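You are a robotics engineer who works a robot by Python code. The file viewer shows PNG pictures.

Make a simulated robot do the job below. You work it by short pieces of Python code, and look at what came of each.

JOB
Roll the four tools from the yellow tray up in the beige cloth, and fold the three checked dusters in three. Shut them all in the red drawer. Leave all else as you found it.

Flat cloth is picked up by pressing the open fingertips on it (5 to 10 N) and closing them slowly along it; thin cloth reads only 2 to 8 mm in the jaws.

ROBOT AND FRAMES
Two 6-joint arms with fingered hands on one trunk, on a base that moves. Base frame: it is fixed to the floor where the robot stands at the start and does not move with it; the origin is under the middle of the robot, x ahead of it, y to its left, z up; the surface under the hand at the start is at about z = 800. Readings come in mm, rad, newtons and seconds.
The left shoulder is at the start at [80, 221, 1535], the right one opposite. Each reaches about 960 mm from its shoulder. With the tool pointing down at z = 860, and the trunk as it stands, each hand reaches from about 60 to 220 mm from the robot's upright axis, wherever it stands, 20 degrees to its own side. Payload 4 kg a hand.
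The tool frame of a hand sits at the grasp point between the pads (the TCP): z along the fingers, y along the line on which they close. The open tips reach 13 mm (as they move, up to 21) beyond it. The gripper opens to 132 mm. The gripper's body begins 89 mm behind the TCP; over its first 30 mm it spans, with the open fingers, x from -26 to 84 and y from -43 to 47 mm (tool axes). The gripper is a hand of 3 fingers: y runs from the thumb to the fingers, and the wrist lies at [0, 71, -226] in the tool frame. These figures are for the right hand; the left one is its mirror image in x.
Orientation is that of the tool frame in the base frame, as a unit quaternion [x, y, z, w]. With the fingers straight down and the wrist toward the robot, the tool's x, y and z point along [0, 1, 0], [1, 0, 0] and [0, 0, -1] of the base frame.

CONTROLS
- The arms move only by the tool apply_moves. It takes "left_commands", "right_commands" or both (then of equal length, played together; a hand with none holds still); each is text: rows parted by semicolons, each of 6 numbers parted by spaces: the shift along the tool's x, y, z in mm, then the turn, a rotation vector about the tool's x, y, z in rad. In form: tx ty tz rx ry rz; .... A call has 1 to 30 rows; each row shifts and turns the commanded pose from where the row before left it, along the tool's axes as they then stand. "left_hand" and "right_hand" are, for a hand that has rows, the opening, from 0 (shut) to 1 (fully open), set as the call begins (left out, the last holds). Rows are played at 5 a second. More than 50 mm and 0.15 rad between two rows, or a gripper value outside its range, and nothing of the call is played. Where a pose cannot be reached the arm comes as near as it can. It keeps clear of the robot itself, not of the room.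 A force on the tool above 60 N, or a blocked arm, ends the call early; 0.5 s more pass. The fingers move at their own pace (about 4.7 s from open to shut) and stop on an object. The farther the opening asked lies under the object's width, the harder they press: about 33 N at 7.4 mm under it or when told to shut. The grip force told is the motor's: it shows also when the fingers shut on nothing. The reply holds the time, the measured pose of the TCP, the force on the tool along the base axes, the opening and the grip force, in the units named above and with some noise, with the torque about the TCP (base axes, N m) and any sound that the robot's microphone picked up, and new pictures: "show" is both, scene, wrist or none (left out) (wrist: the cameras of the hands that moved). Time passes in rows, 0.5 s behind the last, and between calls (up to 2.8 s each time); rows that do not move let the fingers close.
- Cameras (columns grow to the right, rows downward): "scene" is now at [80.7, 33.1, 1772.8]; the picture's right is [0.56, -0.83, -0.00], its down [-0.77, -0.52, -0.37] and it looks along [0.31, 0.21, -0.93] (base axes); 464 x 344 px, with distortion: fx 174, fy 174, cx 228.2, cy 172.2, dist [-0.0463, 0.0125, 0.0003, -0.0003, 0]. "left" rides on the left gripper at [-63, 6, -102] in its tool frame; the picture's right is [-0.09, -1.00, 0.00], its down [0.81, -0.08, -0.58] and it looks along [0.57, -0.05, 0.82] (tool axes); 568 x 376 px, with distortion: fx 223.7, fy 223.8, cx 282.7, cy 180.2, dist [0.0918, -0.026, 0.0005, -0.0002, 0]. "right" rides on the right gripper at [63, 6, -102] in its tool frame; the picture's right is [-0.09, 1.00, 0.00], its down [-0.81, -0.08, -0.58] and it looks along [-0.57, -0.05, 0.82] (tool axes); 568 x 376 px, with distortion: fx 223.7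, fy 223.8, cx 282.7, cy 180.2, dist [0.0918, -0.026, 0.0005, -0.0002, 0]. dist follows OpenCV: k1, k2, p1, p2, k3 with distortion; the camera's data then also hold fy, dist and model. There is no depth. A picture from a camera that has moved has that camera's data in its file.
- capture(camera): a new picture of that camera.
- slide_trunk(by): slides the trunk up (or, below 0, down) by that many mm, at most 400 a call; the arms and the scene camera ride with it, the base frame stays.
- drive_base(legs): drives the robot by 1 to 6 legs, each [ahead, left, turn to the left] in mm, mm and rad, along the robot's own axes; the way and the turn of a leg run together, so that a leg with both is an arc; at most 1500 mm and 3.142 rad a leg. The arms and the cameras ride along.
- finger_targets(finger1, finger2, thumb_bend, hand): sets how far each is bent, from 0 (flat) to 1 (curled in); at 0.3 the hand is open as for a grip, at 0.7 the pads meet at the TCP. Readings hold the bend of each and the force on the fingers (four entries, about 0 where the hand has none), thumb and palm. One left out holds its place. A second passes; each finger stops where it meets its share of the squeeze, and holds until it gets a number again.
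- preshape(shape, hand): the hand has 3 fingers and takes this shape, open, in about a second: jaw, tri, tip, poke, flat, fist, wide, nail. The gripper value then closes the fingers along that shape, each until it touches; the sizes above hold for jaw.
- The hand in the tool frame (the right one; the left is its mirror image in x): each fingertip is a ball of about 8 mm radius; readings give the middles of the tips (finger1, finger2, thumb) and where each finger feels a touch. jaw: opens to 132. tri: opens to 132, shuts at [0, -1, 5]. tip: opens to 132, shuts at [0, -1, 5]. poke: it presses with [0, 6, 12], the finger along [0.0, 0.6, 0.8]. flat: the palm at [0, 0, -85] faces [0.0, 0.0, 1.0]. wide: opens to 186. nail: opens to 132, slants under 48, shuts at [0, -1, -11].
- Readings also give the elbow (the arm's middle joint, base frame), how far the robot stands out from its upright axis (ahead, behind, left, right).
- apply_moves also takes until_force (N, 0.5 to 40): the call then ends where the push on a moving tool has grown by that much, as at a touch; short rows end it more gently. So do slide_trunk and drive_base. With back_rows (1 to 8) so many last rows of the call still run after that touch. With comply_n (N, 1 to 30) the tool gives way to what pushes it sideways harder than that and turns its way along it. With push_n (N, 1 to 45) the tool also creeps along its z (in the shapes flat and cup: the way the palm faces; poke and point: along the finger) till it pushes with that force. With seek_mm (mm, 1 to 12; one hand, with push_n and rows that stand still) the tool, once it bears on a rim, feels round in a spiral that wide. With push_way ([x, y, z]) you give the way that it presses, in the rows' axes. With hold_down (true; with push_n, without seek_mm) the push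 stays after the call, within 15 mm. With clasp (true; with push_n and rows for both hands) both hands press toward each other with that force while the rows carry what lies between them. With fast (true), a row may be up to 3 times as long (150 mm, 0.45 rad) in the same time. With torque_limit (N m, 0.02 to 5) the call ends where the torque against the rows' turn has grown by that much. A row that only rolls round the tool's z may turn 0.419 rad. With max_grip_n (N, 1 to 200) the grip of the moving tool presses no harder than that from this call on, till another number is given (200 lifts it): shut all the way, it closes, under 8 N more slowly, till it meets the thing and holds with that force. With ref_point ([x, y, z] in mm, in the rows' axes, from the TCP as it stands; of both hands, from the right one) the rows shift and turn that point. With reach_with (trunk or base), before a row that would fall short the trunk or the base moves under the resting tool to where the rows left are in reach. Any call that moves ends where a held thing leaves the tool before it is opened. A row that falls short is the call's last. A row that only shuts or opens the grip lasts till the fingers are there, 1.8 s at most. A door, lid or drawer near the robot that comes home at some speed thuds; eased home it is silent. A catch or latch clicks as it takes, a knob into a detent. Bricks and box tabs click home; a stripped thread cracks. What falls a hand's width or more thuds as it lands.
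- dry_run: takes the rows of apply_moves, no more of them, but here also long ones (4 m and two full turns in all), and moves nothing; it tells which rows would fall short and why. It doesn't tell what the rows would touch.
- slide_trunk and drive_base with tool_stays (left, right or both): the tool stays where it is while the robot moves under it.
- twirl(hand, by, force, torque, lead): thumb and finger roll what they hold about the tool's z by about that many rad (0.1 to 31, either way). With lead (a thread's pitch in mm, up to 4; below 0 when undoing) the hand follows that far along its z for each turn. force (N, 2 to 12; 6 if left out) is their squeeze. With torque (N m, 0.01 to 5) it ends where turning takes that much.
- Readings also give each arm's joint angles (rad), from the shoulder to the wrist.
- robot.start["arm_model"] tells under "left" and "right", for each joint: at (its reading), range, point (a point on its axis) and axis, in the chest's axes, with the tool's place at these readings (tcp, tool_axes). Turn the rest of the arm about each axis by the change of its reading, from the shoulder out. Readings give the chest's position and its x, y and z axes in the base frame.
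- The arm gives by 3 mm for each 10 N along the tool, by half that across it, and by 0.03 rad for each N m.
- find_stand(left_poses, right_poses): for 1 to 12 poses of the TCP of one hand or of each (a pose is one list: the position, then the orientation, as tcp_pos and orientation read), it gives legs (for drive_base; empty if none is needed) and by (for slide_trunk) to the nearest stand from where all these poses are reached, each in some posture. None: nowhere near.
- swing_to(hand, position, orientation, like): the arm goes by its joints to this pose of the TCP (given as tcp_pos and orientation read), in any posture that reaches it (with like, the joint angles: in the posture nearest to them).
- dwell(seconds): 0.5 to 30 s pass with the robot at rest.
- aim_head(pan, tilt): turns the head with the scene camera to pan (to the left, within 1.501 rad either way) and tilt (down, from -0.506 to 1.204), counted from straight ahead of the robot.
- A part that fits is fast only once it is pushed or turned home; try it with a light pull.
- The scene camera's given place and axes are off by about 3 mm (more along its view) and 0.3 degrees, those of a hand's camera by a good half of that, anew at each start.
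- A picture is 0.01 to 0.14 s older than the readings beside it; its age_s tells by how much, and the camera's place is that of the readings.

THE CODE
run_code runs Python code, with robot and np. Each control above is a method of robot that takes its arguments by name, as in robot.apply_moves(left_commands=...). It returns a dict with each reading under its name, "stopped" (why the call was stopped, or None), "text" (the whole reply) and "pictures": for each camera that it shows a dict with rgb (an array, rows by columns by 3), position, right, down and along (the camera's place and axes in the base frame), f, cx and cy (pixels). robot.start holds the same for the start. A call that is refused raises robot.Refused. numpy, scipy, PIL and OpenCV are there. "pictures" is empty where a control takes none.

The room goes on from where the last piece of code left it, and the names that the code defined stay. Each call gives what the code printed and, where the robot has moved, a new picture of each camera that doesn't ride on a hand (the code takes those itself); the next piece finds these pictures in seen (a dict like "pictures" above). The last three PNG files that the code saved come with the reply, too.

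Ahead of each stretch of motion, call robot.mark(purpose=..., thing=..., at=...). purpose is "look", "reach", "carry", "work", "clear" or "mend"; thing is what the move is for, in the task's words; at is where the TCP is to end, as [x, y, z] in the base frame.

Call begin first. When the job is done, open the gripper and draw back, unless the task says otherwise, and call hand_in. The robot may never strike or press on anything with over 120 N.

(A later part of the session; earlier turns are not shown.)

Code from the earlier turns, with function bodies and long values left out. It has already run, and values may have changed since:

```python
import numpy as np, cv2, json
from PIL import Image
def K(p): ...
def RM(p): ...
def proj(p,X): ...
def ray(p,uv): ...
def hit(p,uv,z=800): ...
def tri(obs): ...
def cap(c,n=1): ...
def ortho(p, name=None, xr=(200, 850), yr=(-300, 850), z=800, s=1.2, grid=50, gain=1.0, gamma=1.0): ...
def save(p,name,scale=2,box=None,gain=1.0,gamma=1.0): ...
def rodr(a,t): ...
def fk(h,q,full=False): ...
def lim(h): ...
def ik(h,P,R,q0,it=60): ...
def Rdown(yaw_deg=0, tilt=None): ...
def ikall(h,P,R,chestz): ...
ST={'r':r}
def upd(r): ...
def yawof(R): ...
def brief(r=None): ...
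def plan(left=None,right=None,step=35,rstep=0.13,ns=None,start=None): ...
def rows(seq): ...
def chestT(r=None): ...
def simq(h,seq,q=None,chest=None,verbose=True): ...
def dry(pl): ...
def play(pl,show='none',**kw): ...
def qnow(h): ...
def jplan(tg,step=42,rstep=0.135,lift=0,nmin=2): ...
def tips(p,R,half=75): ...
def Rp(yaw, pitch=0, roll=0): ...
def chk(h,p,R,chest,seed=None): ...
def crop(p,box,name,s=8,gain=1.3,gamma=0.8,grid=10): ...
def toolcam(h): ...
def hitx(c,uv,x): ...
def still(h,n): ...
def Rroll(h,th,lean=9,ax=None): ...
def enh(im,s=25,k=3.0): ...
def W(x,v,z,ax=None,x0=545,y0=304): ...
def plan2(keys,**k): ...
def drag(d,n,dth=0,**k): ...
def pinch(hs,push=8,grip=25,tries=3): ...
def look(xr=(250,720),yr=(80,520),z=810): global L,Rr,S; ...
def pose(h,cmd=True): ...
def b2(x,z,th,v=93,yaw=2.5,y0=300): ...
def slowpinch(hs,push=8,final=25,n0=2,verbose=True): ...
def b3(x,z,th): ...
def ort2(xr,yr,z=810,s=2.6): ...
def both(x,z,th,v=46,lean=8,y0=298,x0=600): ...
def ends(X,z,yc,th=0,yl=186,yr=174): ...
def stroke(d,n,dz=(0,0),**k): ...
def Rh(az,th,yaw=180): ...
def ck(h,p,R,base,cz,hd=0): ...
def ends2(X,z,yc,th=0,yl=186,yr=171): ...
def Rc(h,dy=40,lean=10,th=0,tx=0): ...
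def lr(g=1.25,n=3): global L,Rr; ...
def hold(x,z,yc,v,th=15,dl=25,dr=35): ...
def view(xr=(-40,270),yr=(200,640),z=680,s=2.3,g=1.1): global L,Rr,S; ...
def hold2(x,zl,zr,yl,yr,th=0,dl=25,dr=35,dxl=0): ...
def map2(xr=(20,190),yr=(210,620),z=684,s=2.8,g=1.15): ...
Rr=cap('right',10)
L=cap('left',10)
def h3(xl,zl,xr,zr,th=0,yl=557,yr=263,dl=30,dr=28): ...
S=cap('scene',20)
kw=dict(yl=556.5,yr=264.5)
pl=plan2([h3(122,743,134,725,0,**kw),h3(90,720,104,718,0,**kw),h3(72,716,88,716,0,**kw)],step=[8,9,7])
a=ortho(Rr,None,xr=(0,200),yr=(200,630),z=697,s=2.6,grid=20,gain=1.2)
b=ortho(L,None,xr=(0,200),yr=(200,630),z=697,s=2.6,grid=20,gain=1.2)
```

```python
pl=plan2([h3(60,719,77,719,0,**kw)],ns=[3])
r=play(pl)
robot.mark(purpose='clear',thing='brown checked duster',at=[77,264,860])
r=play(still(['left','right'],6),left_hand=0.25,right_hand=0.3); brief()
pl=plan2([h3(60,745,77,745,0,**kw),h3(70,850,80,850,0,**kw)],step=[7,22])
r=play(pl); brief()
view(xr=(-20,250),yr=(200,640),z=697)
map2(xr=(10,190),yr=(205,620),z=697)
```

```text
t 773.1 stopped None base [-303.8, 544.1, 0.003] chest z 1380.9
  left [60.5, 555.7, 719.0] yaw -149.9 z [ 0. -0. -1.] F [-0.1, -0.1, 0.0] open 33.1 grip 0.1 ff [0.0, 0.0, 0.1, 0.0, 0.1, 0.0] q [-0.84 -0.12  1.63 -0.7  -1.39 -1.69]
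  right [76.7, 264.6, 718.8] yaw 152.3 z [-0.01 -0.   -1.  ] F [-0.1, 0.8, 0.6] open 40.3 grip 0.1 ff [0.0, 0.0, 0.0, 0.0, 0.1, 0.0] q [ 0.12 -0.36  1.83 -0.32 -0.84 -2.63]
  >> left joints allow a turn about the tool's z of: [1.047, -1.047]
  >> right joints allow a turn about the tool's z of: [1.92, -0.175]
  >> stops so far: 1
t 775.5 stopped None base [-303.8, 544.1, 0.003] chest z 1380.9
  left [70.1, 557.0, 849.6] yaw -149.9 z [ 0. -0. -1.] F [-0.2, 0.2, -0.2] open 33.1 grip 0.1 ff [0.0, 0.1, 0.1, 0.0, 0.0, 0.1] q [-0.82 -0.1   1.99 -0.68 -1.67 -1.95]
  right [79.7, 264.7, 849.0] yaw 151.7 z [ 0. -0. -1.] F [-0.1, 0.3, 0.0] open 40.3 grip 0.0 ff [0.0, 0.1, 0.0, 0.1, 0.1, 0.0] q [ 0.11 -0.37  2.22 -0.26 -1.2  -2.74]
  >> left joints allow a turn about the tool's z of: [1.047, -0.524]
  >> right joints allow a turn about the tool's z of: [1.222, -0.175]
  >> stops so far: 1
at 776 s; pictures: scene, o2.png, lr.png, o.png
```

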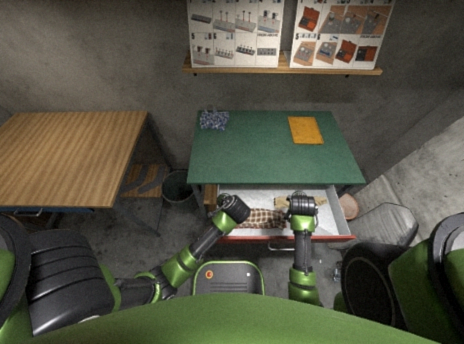

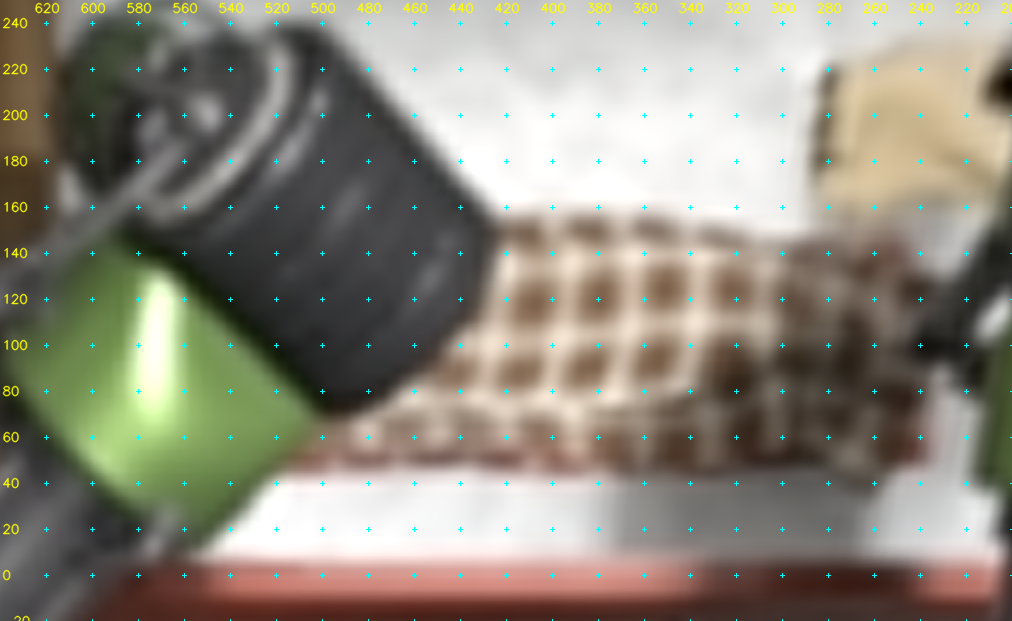

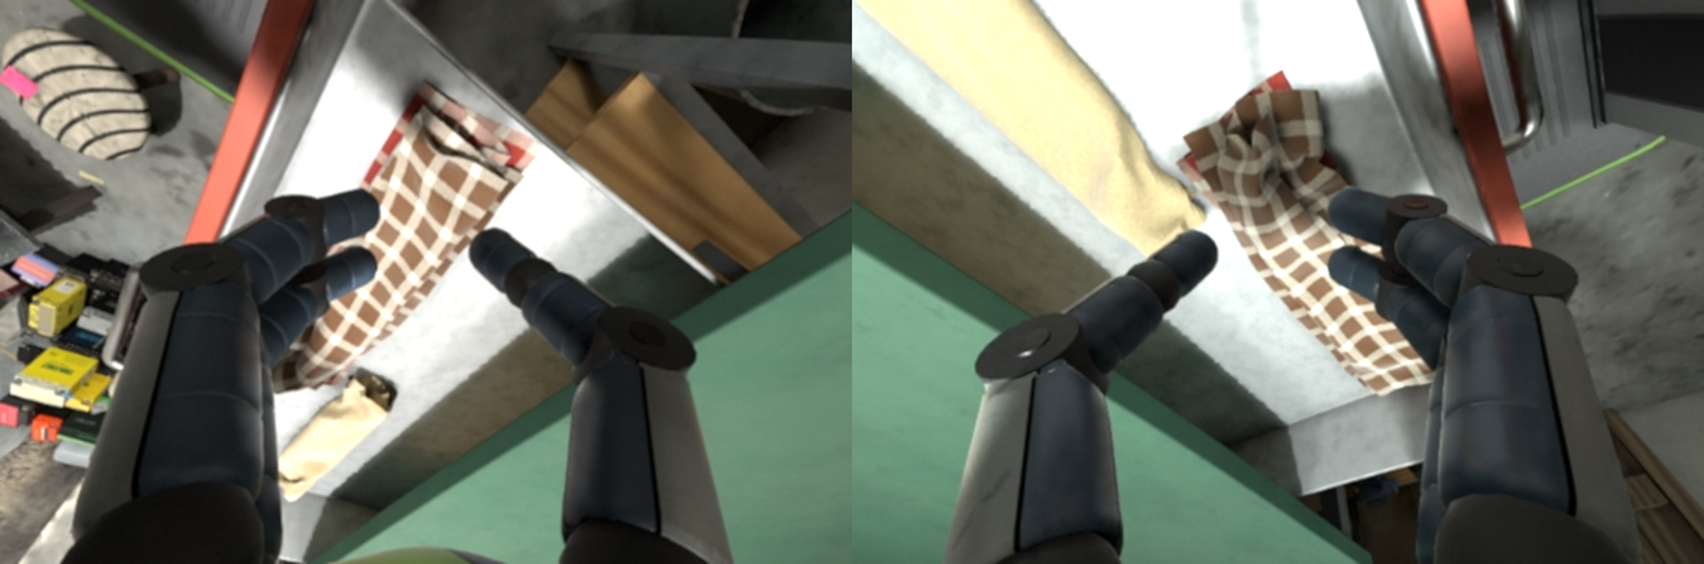

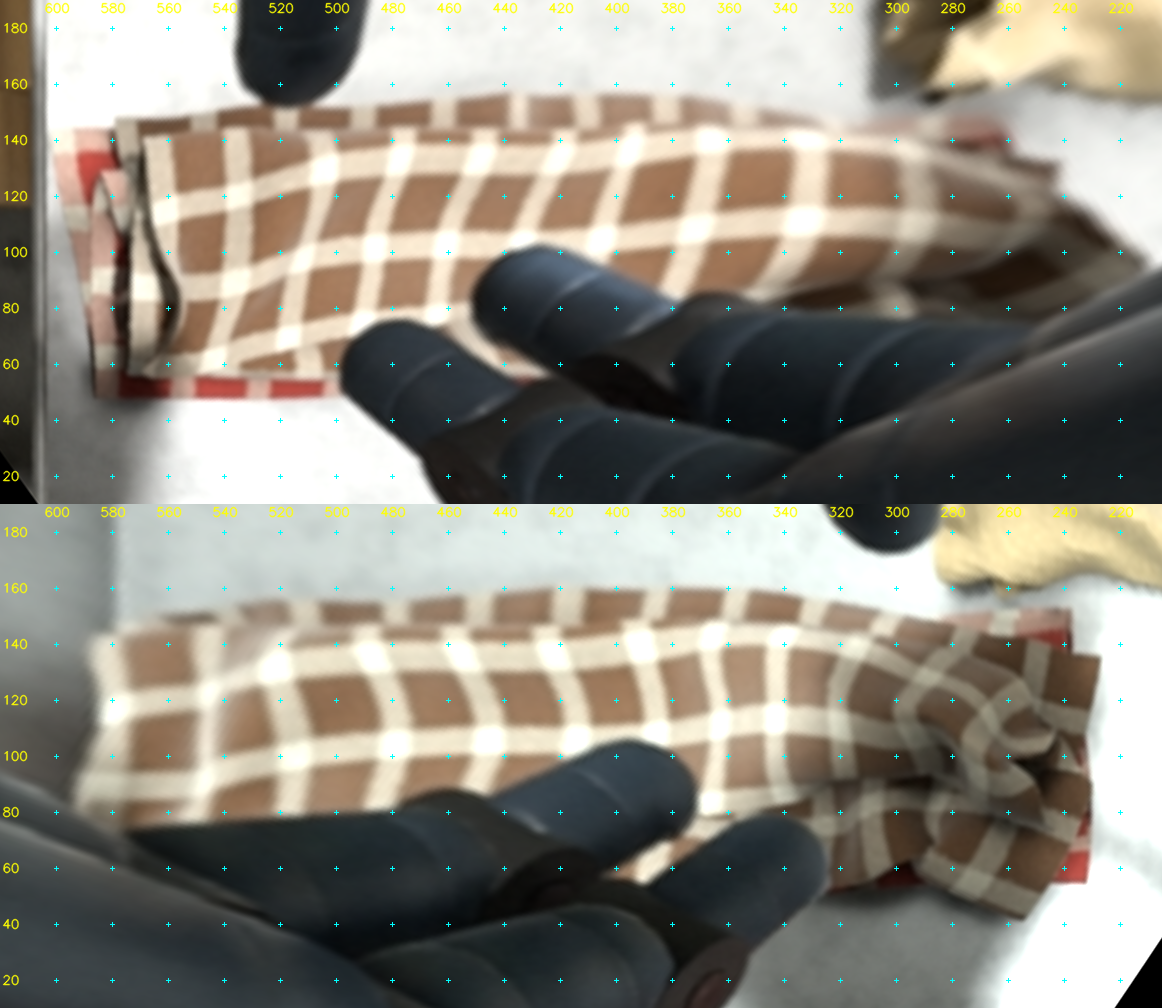

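```python
Rr=cap('right',30); L=cap('left',20)
crop(Rr,(205,35,365,195),'a.png',7.5,1.6,0.8,10)
crop(L,(170,190,280,275),'b.png',10,1.4,0.8,10)
print(Rr['position'])
```

```text
[ 45.2 211.9 950.8]
at 776 s; pictures: a.png, b.png
```

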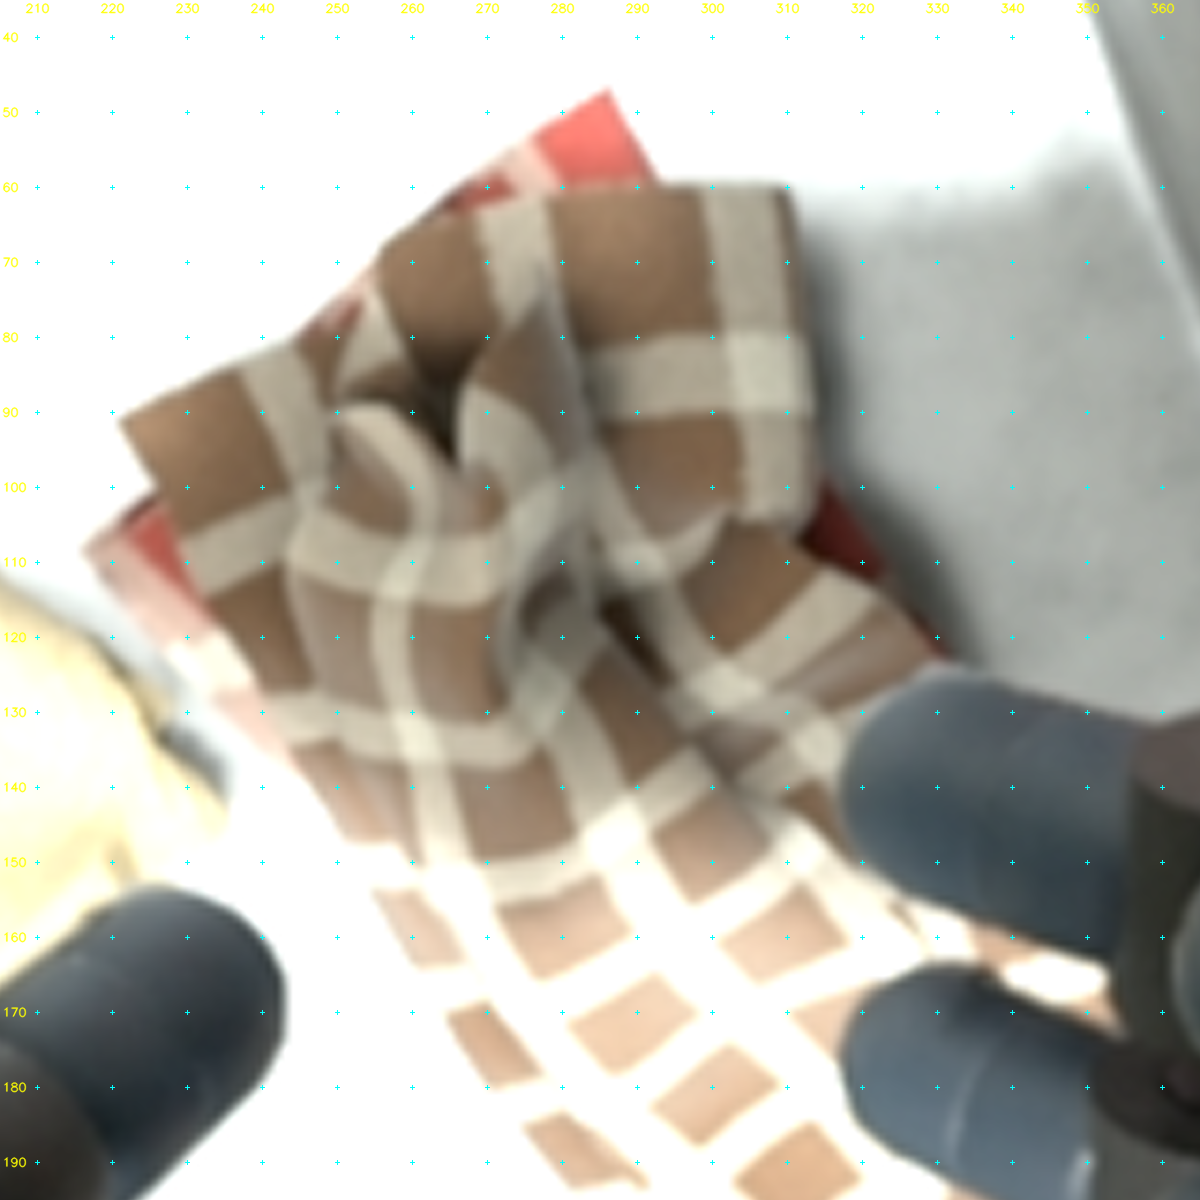

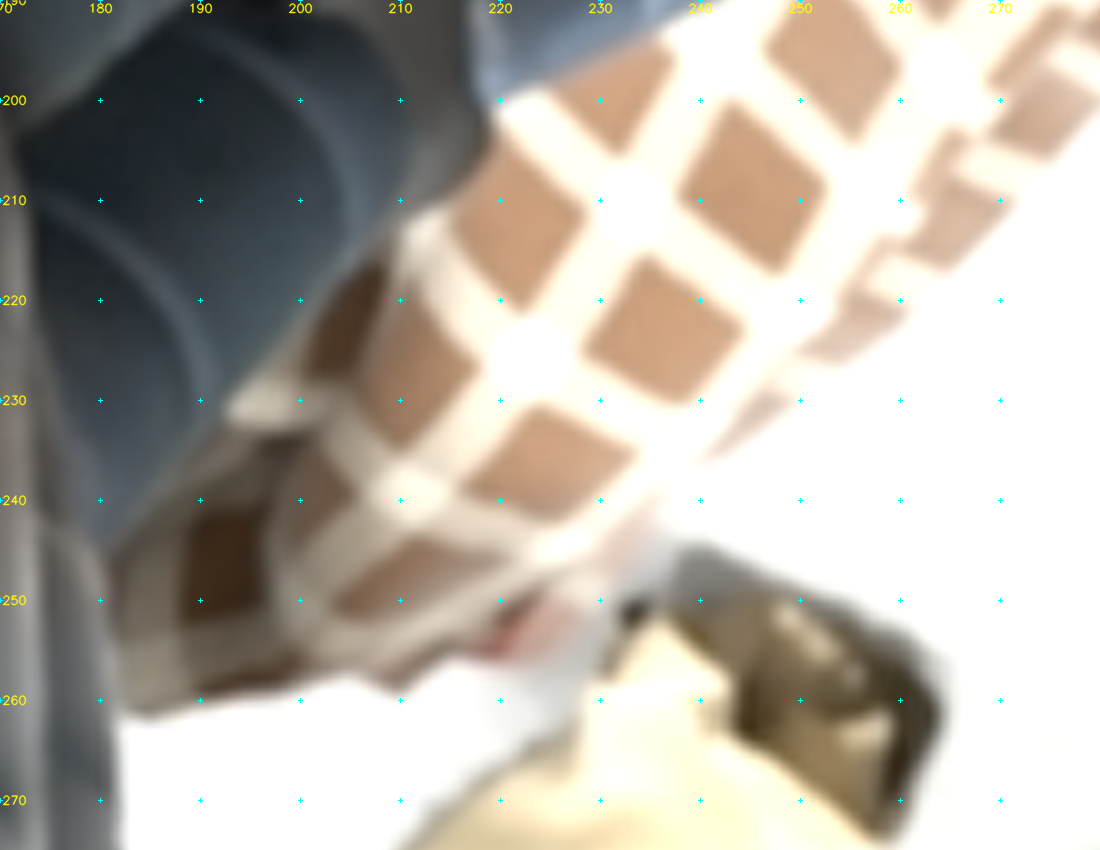

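```python
Lp={'a':(223,226),'b':(211,239),'c':(199,250),'d':(225,245),'e':(238,233),'f':(233,211),'g':(205,254)}
Rq={'12x1':(277,105),'11x1':(277,130),'10x1':(287,147),'9x1':(297,162),'12x2':(259,110),'11x2':(261,133),'10x2':(266,153),'9x2':(273,168),'8x1':(306,175)}
for a,ua in Lp.items():
    res=[]
    for b,ub in Rq.items():
        X,e=tri([(L,np.array(ua,float)),(Rr,np.array(ub,float))])
        if sum(e)<4 and 690<X[2]<745: res.append((b,np.round(X,0).tolist(),round(sum(e),1)))
    print(a,res)
for k,u in Rq.items(): print(k,[np.round(hit(Rr,np.array([u],float),z)[0],0).tolist() for z in (705,720)])
for u in [(279,74),(284,95),(286,116),(297,132),(310,143),(250,90),(244,110),(248,135)]: print(u,[np.round(hit(Rr,np.array([u],float),z)[0],0).tolist() for z in (700,715)])
```

```text
a [('9x1', [109.0, 342.0, 706.0], 1.2), ('8x1', [106.0, 357.0, 720.0], 2.0)]
b [('11x1', [109.0, 296.0, 699.0], 0.3), ('10x1', [106.0, 314.0, 714.0], 2.3), ('9x1', [102.0, 331.0, 727.0], 3.3)]
c []
d [('10x2', [132.0, 308.0, 710.0], 2.4)]
e [('9x2', [140.0, 335.0, 701.0], 3.3)]
f [('8x1', [111.0, 371.0, 697.0], 3.0)]
g [('10x1', [103.0, 306.0, 735.0], 2.6), ('12x2', [113.0, 264.0, 705.0], 3.1)]
12x1 [[91.0, 270.0, 705.0], [89.0, 267.0, 720.0]]
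11x1 [[107.0, 294.0, 705.0], [104.0, 289.0, 720.0]]
10x1 [[110.0, 318.0, 705.0], [106.0, 312.0, 720.0]]
9x1 [[110.0, 343.0, 705.0], [106.0, 335.0, 720.0]]
12x2 [[111.0, 264.0, 705.0], [107.0, 261.0, 720.0]]
11x2 [[125.0, 286.0, 705.0], [120.0, 282.0, 720.0]]
10x2 [[136.0, 311.0, 705.0], [130.0, 305.0, 720.0]]
9x2 [[141.0, 333.0, 705.0], [135.0, 326.0, 720.0]]
8x1 [[111.0, 366.0, 705.0], [107.0, 357.0, 720.0]]
(279, 74) [[73.0, 247.0, 700.0], [72.0, 245.0, 715.0]]
(284, 95) [[80.0, 267.0, 700.0], [78.0, 264.0, 715.0]]
(286, 116) [[91.0, 287.0, 700.0], [88.0, 283.0, 715.0]]
(297, 132) [[90.0, 310.0, 700.0], [88.0, 305.0, 715.0]]
(310, 143) [[85.0, 331.0, 700.0], [82.0, 324.0, 715.0]]
(250, 90) [[107.0, 243.0, 700.0], [104.0, 241.0, 715.0]]
(244, 110) [[126.0, 256.0, 700.0], [121.0, 253.0, 715.0]]
(248, 135) [[141.0, 281.0, 700.0], [135.0, 277.0, 715.0]]
at 776 s; pictures: none, as the robot has not moved
```

```python
S=cap('scene',20); ortho(S,'o2.png',xr=(620,900),yr=(500,800),z=810,s=3.2,grid=20,gain=1.5,gamma=0.9)
for by in (546,600,645):
  for cz in (1381,1330,1295):
    print(by,cz,ck('left',[705,715,808],Rc('left',25,0,tx=-1),(-40,by),cz,0.0),ck('right',[700,580,808],Rc('right',25,0,tx=-1),(-40,by),cz,0.0))
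print(ST['r']['stands out ahead, behind, left, right'] if 'stands out ahead, behind, left, right' in ST['r'] else [ (k,ST['r'][k]) for k in ST['r'] if 'stands' in k])
print(np.round(hit(S,np.array([[176,171],[161,186],[192,186],[176,202]]),300),0))
```

```text
546 1381 ok 0.61(j2) NO  35(j2)
546 1330 ok 0.54(j5) NO   8(j2)
546 1295 ok 0.49(j5) ok 0.43(j2)
600 1381 ok 0.49(j2) NO  14(j2)
600 1330 ok 0.65(j5) ok 0.54(j2)
600 1295 ok 0.59(j5) ok 0.71(j2)
645 1381 ok 0.18(j2) ok 0.32(j2)
645 1330 ok 0.67(j2) ok 0.70(j2)
645 1295 ok 0.68(j5) ok 0.69(j5)
[('stands out', [450.0, 290.0, 320.0, 360.0])]
[[ 662. 1027.  300.]
 [ 506. 1133.  300.]
 [ 507.  862.  300.]
 [ 358.  977.  300.]]
at 776 s; pictures: o2.png
```

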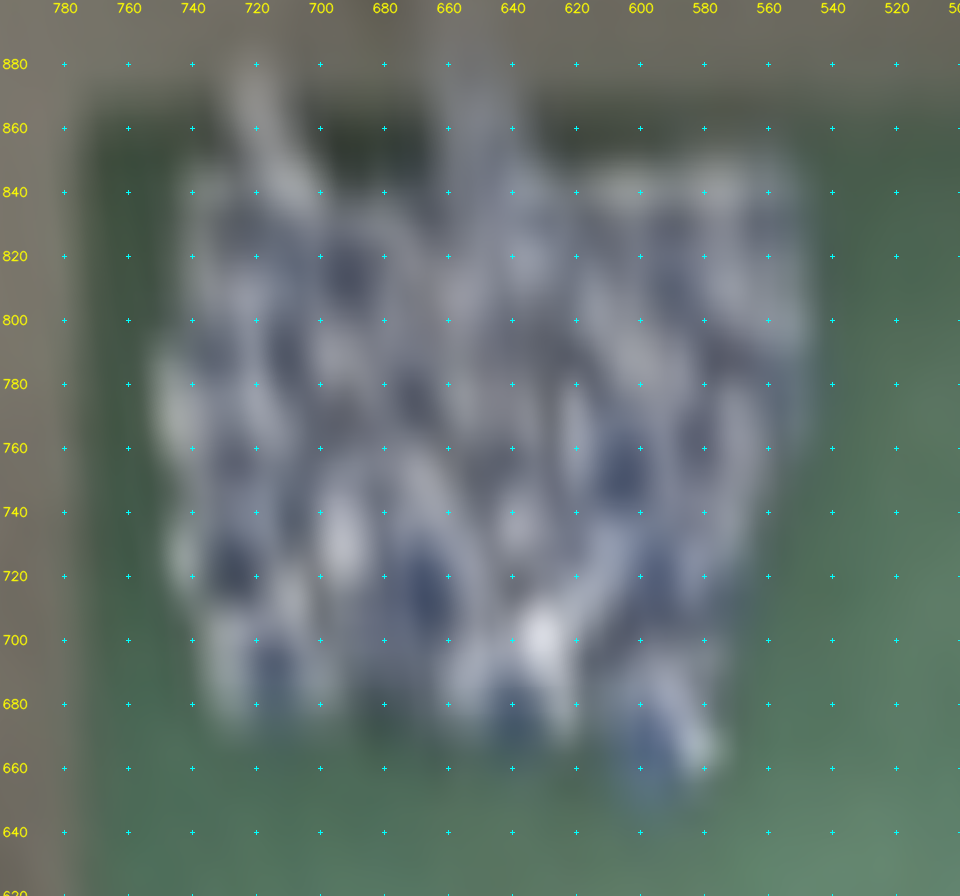

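```python
robot.mark(purpose='reach',thing='blue checked duster',at=[690,590,815])
RL=Rc('left',25,4,tx=-1); RR=Rc('right',25,4,tx=-1)
pl=plan(left=[([150,590,925],None),([316,650,950],RL)],right=[([160,330,925],None),([316,475,950],RR)],step=[32,36]); dry(pl)
r=play(pl,left_hand=0.4,right_hand=0.4)
r=upd(robot.slide_trunk(by=-50))
r=upd(robot.drive_base(legs=[[263,86,0]])); brief()
L=cap('left',12); Rr=cap('right',12); S=cap('scene',10)
Image.fromarray(np.hstack([np.clip(L['rgb']*1.4,0,255),np.clip(Rr['rgb']*1.4,0,255)]).astype(np.uint8)).resize((1704,564),Image.BICUBIC).save('lr.png')
a=ortho(Rr,None,xr=(630,880),yr=(520,790),z=805,s=3.1,grid=20,gain=1.6,gamma=0.85)
b=ortho(L,None,xr=(630,880),yr=(520,790),z=805,s=3.1,grid=20,gain=1.6,gamma=0.85)
Image.fromarray(np.hstack([b,a])).save('o.png')
```

```text
every row is in reach
left fingertips at the last pose, as now bent (base frame): [[290.0, 650.0, 944.0], [299.0, 628.0, 946.0], [340.0, 660.0, 945.0]]
right fingertips at the last pose, as now bent (base frame): [[285.0, 476.0, 947.0], [295.0, 498.0, 948.0], [342.0, 463.0, 948.0]]
t 782.7 stopped None base [-36.5, 634.8, 0.005] chest z 1331.0
  left [580.7, 735.8, 899.6] yaw -155.2 z [ 0.01 -0.07 -1.  ] F [-0.1, 0.5, -0.1] open 52.2 grip 0.0 ff [0.0, 0.0, 0.1, 0.1, 0.0, 0.0] q [-0.27  0.37  1.7  -0.38 -1.5  -2.5 ]
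  right [579.5, 561.3, 902.3] yaw 155.2 z [ 0.02  0.07 -1.  ] F [-0.3, 0.1, -0.1] open 52.5 grip 0.1 ff [0.0, 0.1, 0.1, 0.0, 0.0, 0.0] q [-0.33  0.39  1.69 -0.41 -1.51 -2.44]
  >> stops so far: 1
at 783 s; pictures: scene, lr.png, o.png
```

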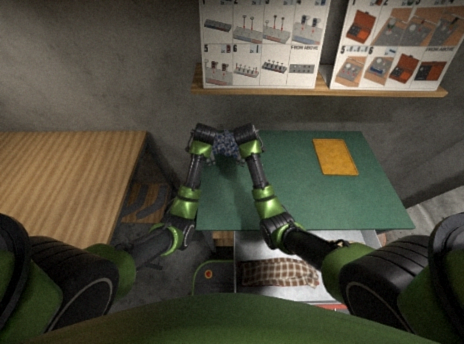

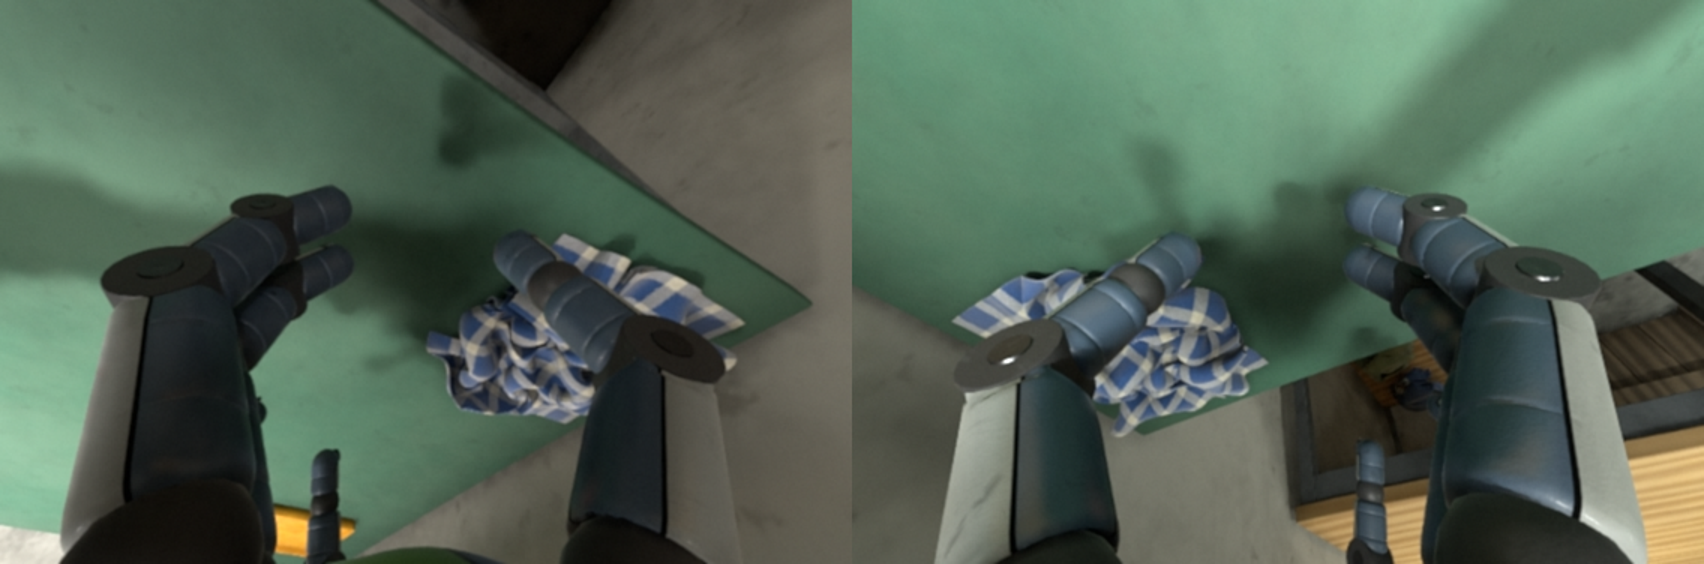

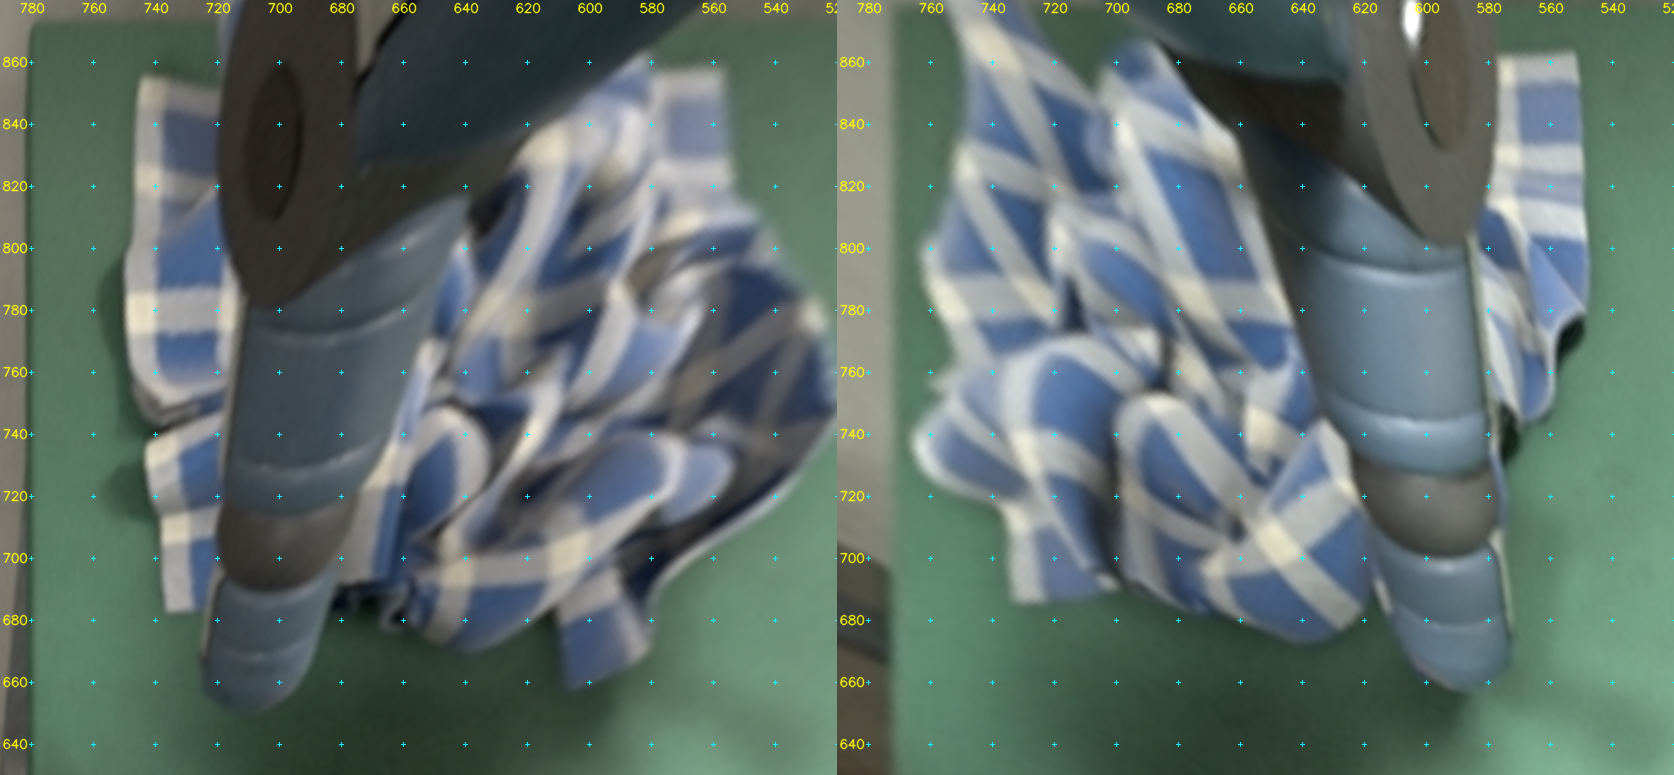

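```python
RR=Rc('right',25,4,tx=-1)
pl=plan(right=[([630,575,885],RR),([668,585,868],RR)],left=[([610,745,892],RL),([640,750,878],RL)],step=20); dry(pl)
r=play(pl); brief()
L0,R0=L,Rr
L=cap('left',20); Rr=cap('right',20)
crop(Rr,(170,90,400,290),'a.png',5.5,1.9,0.8,10)
crop(L,(215,120,400,290),'b.png',6,1.9,0.8,10)
```

```text
every row is in reach
left fingertips at the last pose, as now bent (base frame): [[604.0, 746.0, 873.0], [614.0, 724.0, 875.0], [672.0, 764.0, 873.0]]
right fingertips at the last pose, as now bent (base frame): [[632.0, 589.0, 863.0], [642.0, 610.0, 864.0], [700.0, 570.0, 863.0]]
t 784.4 stopped None base [-36.5, 634.8, 0.005] chest z 1331.0
  left [639.9, 750.2, 877.9] yaw -155.2 z [ 0.01 -0.07 -1.  ] F [-0.6, 0.2, 0.1] open 52.2 grip 0.0 ff [0.0, 0.0, 0.0, 0.0, 0.0, 0.1] q [-0.22  0.49  1.46 -0.36 -1.35 -2.49]
  right [667.7, 585.3, 867.5] yaw 155.0 z [ 0.01  0.07 -1.  ] F [-0.6, -0.1, 0.4] open 52.5 grip 0.1 ff [0.1, 0.1, 0.0, 0.0, 0.0, 0.1] q [-0.32  0.61  1.22 -0.42 -1.29 -2.35]
  >> left joints allow a turn about the tool's z of: [0.349, -1.396]
  >> right joints allow a turn about the tool's z of: [1.396, -0.524]
  >> stops so far: 1
at 784 s; pictures: scene, a.png, b.png
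```

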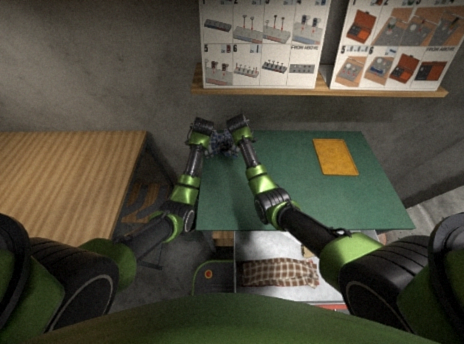

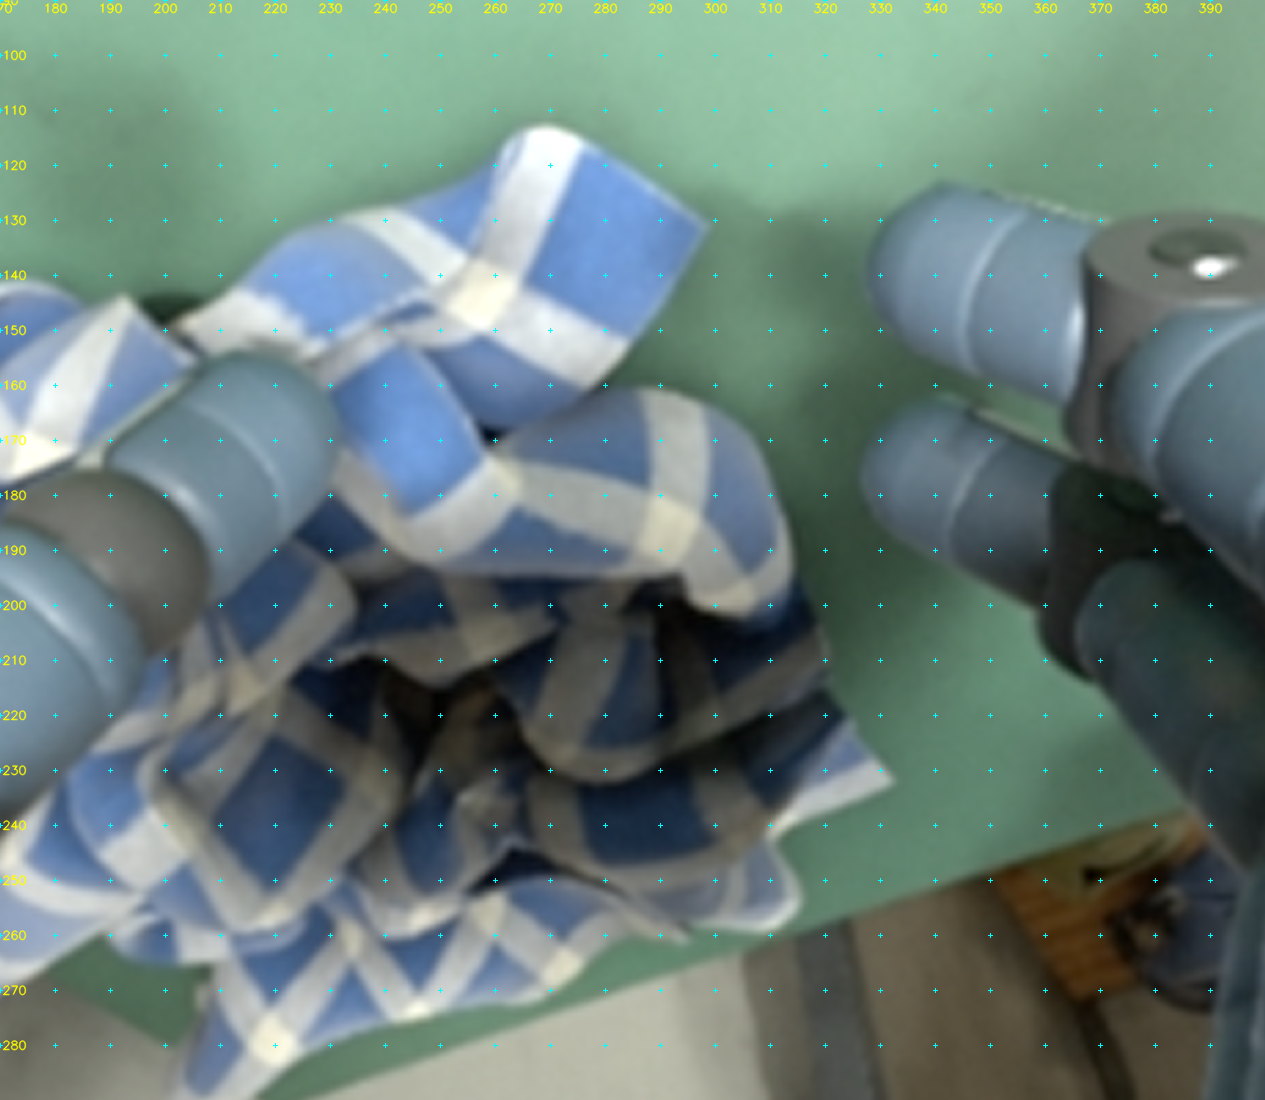

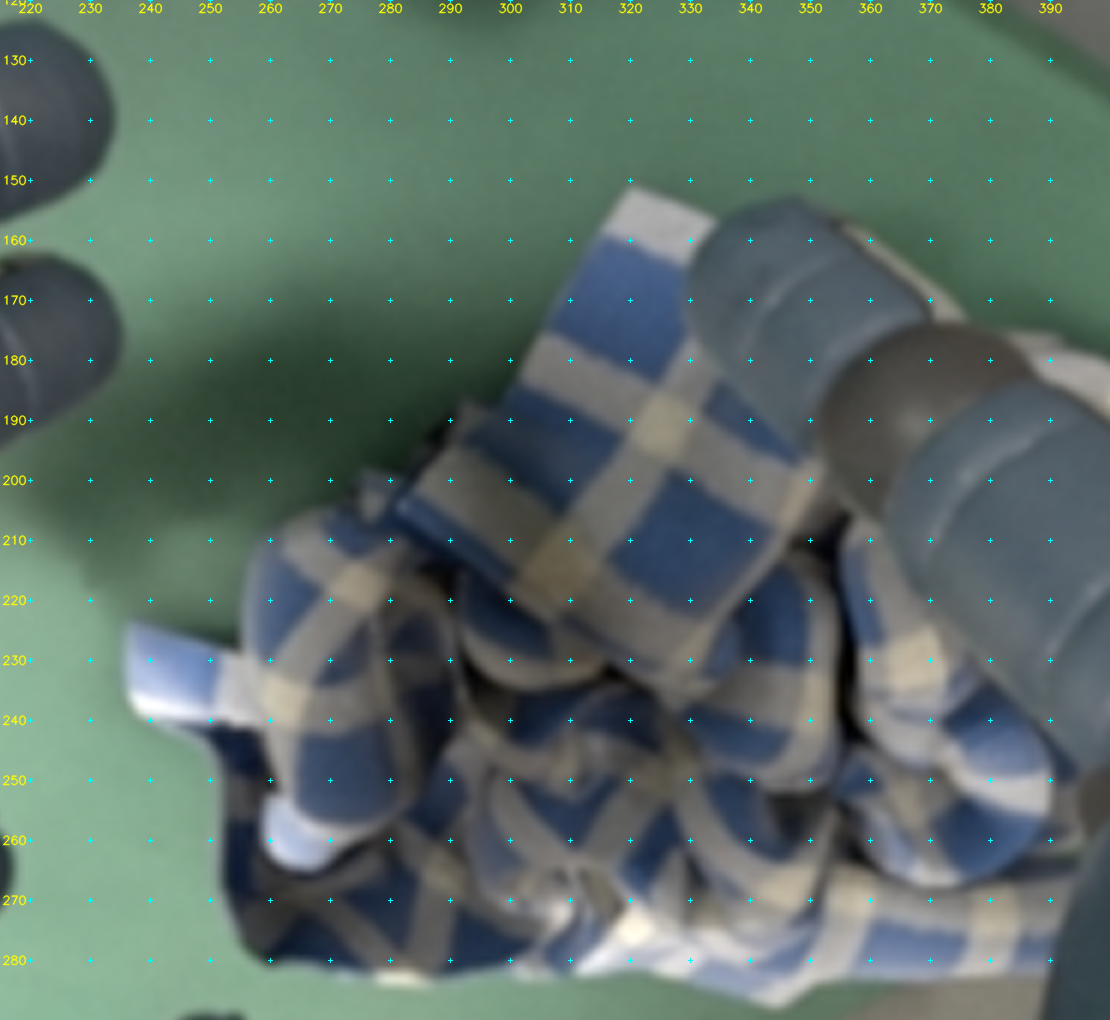

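```python
def T(a,b,n,P=None,Q=None):
    X,e=tri([(P or Rr,np.array(a,float)),(Q or L,np.array(b,float))]); print(n,np.round(X,0),np.round(e,1)); return X
T((298.5,131),(237,223.5),'tip'); T((274,114.5),(237,236),'rightedge@p1'); T((284,152),(251,228),'near@s12'); T((266,113),(239,240),'bend')
T((332.5,231.5),(320,151),'left corner'); T((292,187),(262,237),'lobe x'); T((259,180),(268,258),'lobe2'); T((240,129),(251,256),'ridge?'); T((222,133),(252,268),'ridge?2')
a=ortho(Rr,None,xr=(630,770),yr=(540,680),z=808,s=5.8,grid=10,gain=1.8,gamma=0.85)
b=ortho(L,None,xr=(650,790),yr=(640,780),z=805,s=5.8,grid=10,gain=1.9,gamma=0.85)
Image.fromarray(np.hstack([b,a])).save('o.png')
```

```text
tip [661. 603. 801.] [1.1 0.7]
rightedge@p1 [670. 581. 802.] [1.4 0.8]
near@s12 [678. 610. 807.] [2.6 1.7]
bend [675. 577. 803.] [1.  0.5]
left corner [686. 735. 802.] [0.9 1.1]
lobe x [684. 630. 829.] [1.1 0.8]
lobe2 [701. 608. 834.] [1.3 0.9]
ridge? [695. 573. 816.] [0.1 0.1]
ridge?2 [702. 566. 827.] [0.9 0.5]
at 784 s; pictures: o.png
```

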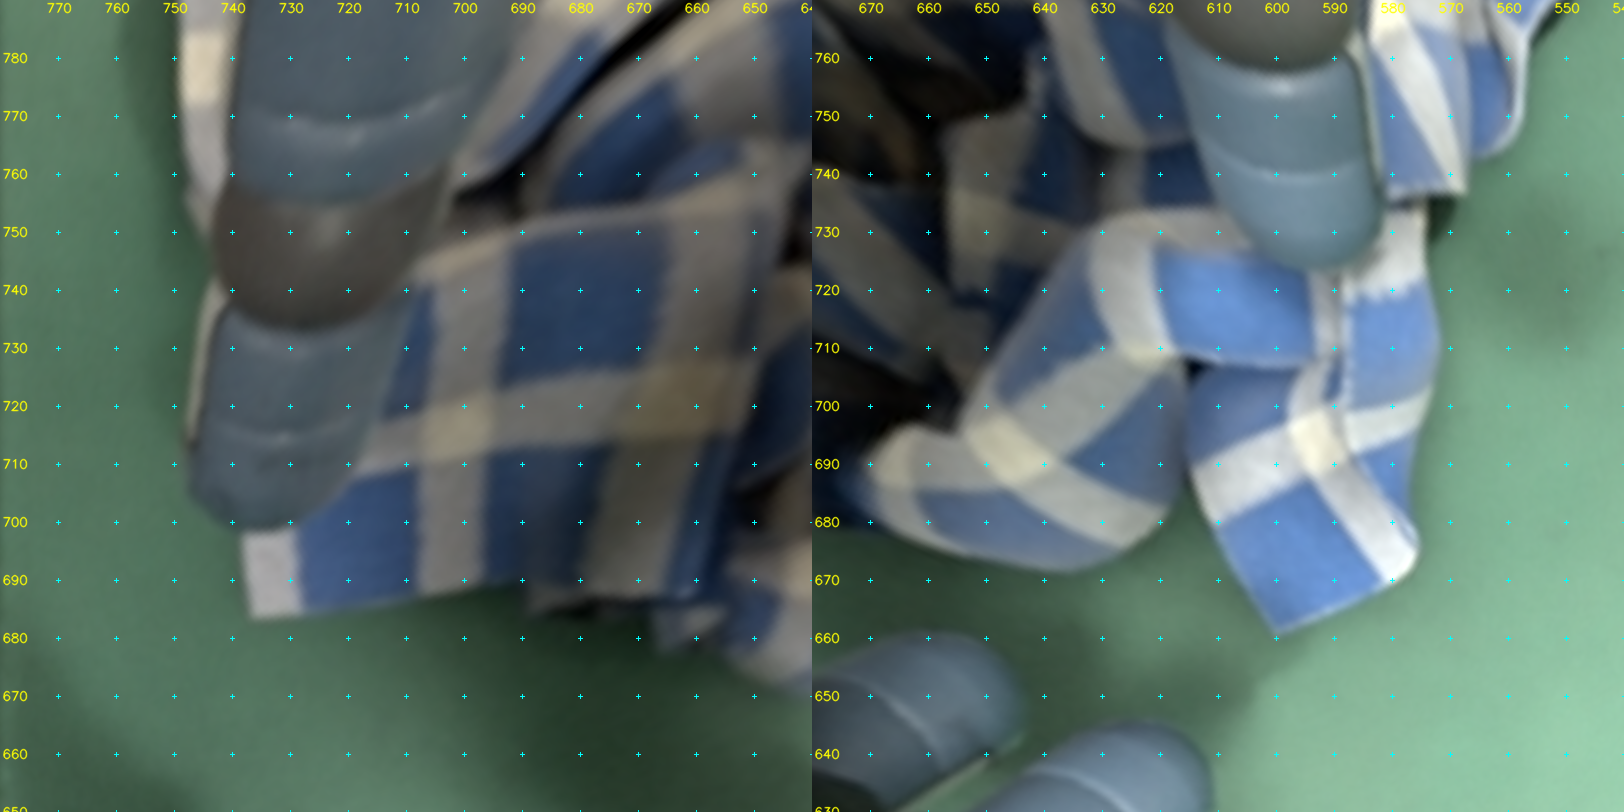

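```python
robot.mark(purpose='reach',thing='blue checked duster',at=[703,717,815])
RL=Rc('left',22,0,tx=-1)
pl=plan(left=[([680,730,864],RL),([701,719,850],RL)],right=[([650,562,876],RR),([635,545,882],RR)],step=18); dry(pl)
r=play(pl); brief()
L0=L
L=cap('left',20)
crop(L,(200,70,420,260),'b.png',6,1.9,0.8,10)
ortho(L,'o.png',xr=(650,790),yr=(640,780),z=805,s=6,grid=10,gain=1.9,gamma=0.85);
```

```text
every row is in reach
left fingertips at the last pose, as now bent (base frame): [[665.0, 717.0, 846.0], [674.0, 695.0, 846.0], [734.0, 732.0, 846.0]]
right fingertips at the last pose, as now bent (base frame): [[599.0, 549.0, 877.0], [609.0, 570.0, 879.0], [668.0, 530.0, 878.0]]
t 786.0 stopped None base [-36.5, 634.8, 0.005] chest z 1331.0
  left [701.6, 718.3, 849.8] yaw -158.0 z [-0.02 -0.01 -1.  ] F [-0.7, 0.3, 0.1] open 52.2 grip 0.1 ff [0.0, 0.1, 0.0, 0.1, 0.0, 0.0] q [-0.26  0.71  1.   -0.42 -1.17 -2.44]
  right [635.4, 544.6, 881.5] yaw 155.1 z [ 0.02  0.07 -1.  ] F [-0.3, 0.3, 0.7] open 52.5 grip 0.0 ff [0.0, 0.0, 0.0, 0.0, 0.0, 0.1] q [-0.27  0.49  1.46 -0.39 -1.37 -2.44]
  >> left joints allow a turn about the tool's z of: [0.349, -0.873]
  >> right joints allow a turn about the tool's z of: [1.222, -0.524]
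  >> stops so far: 1
at 786 s; pictures: scene, b.png, o.png
```

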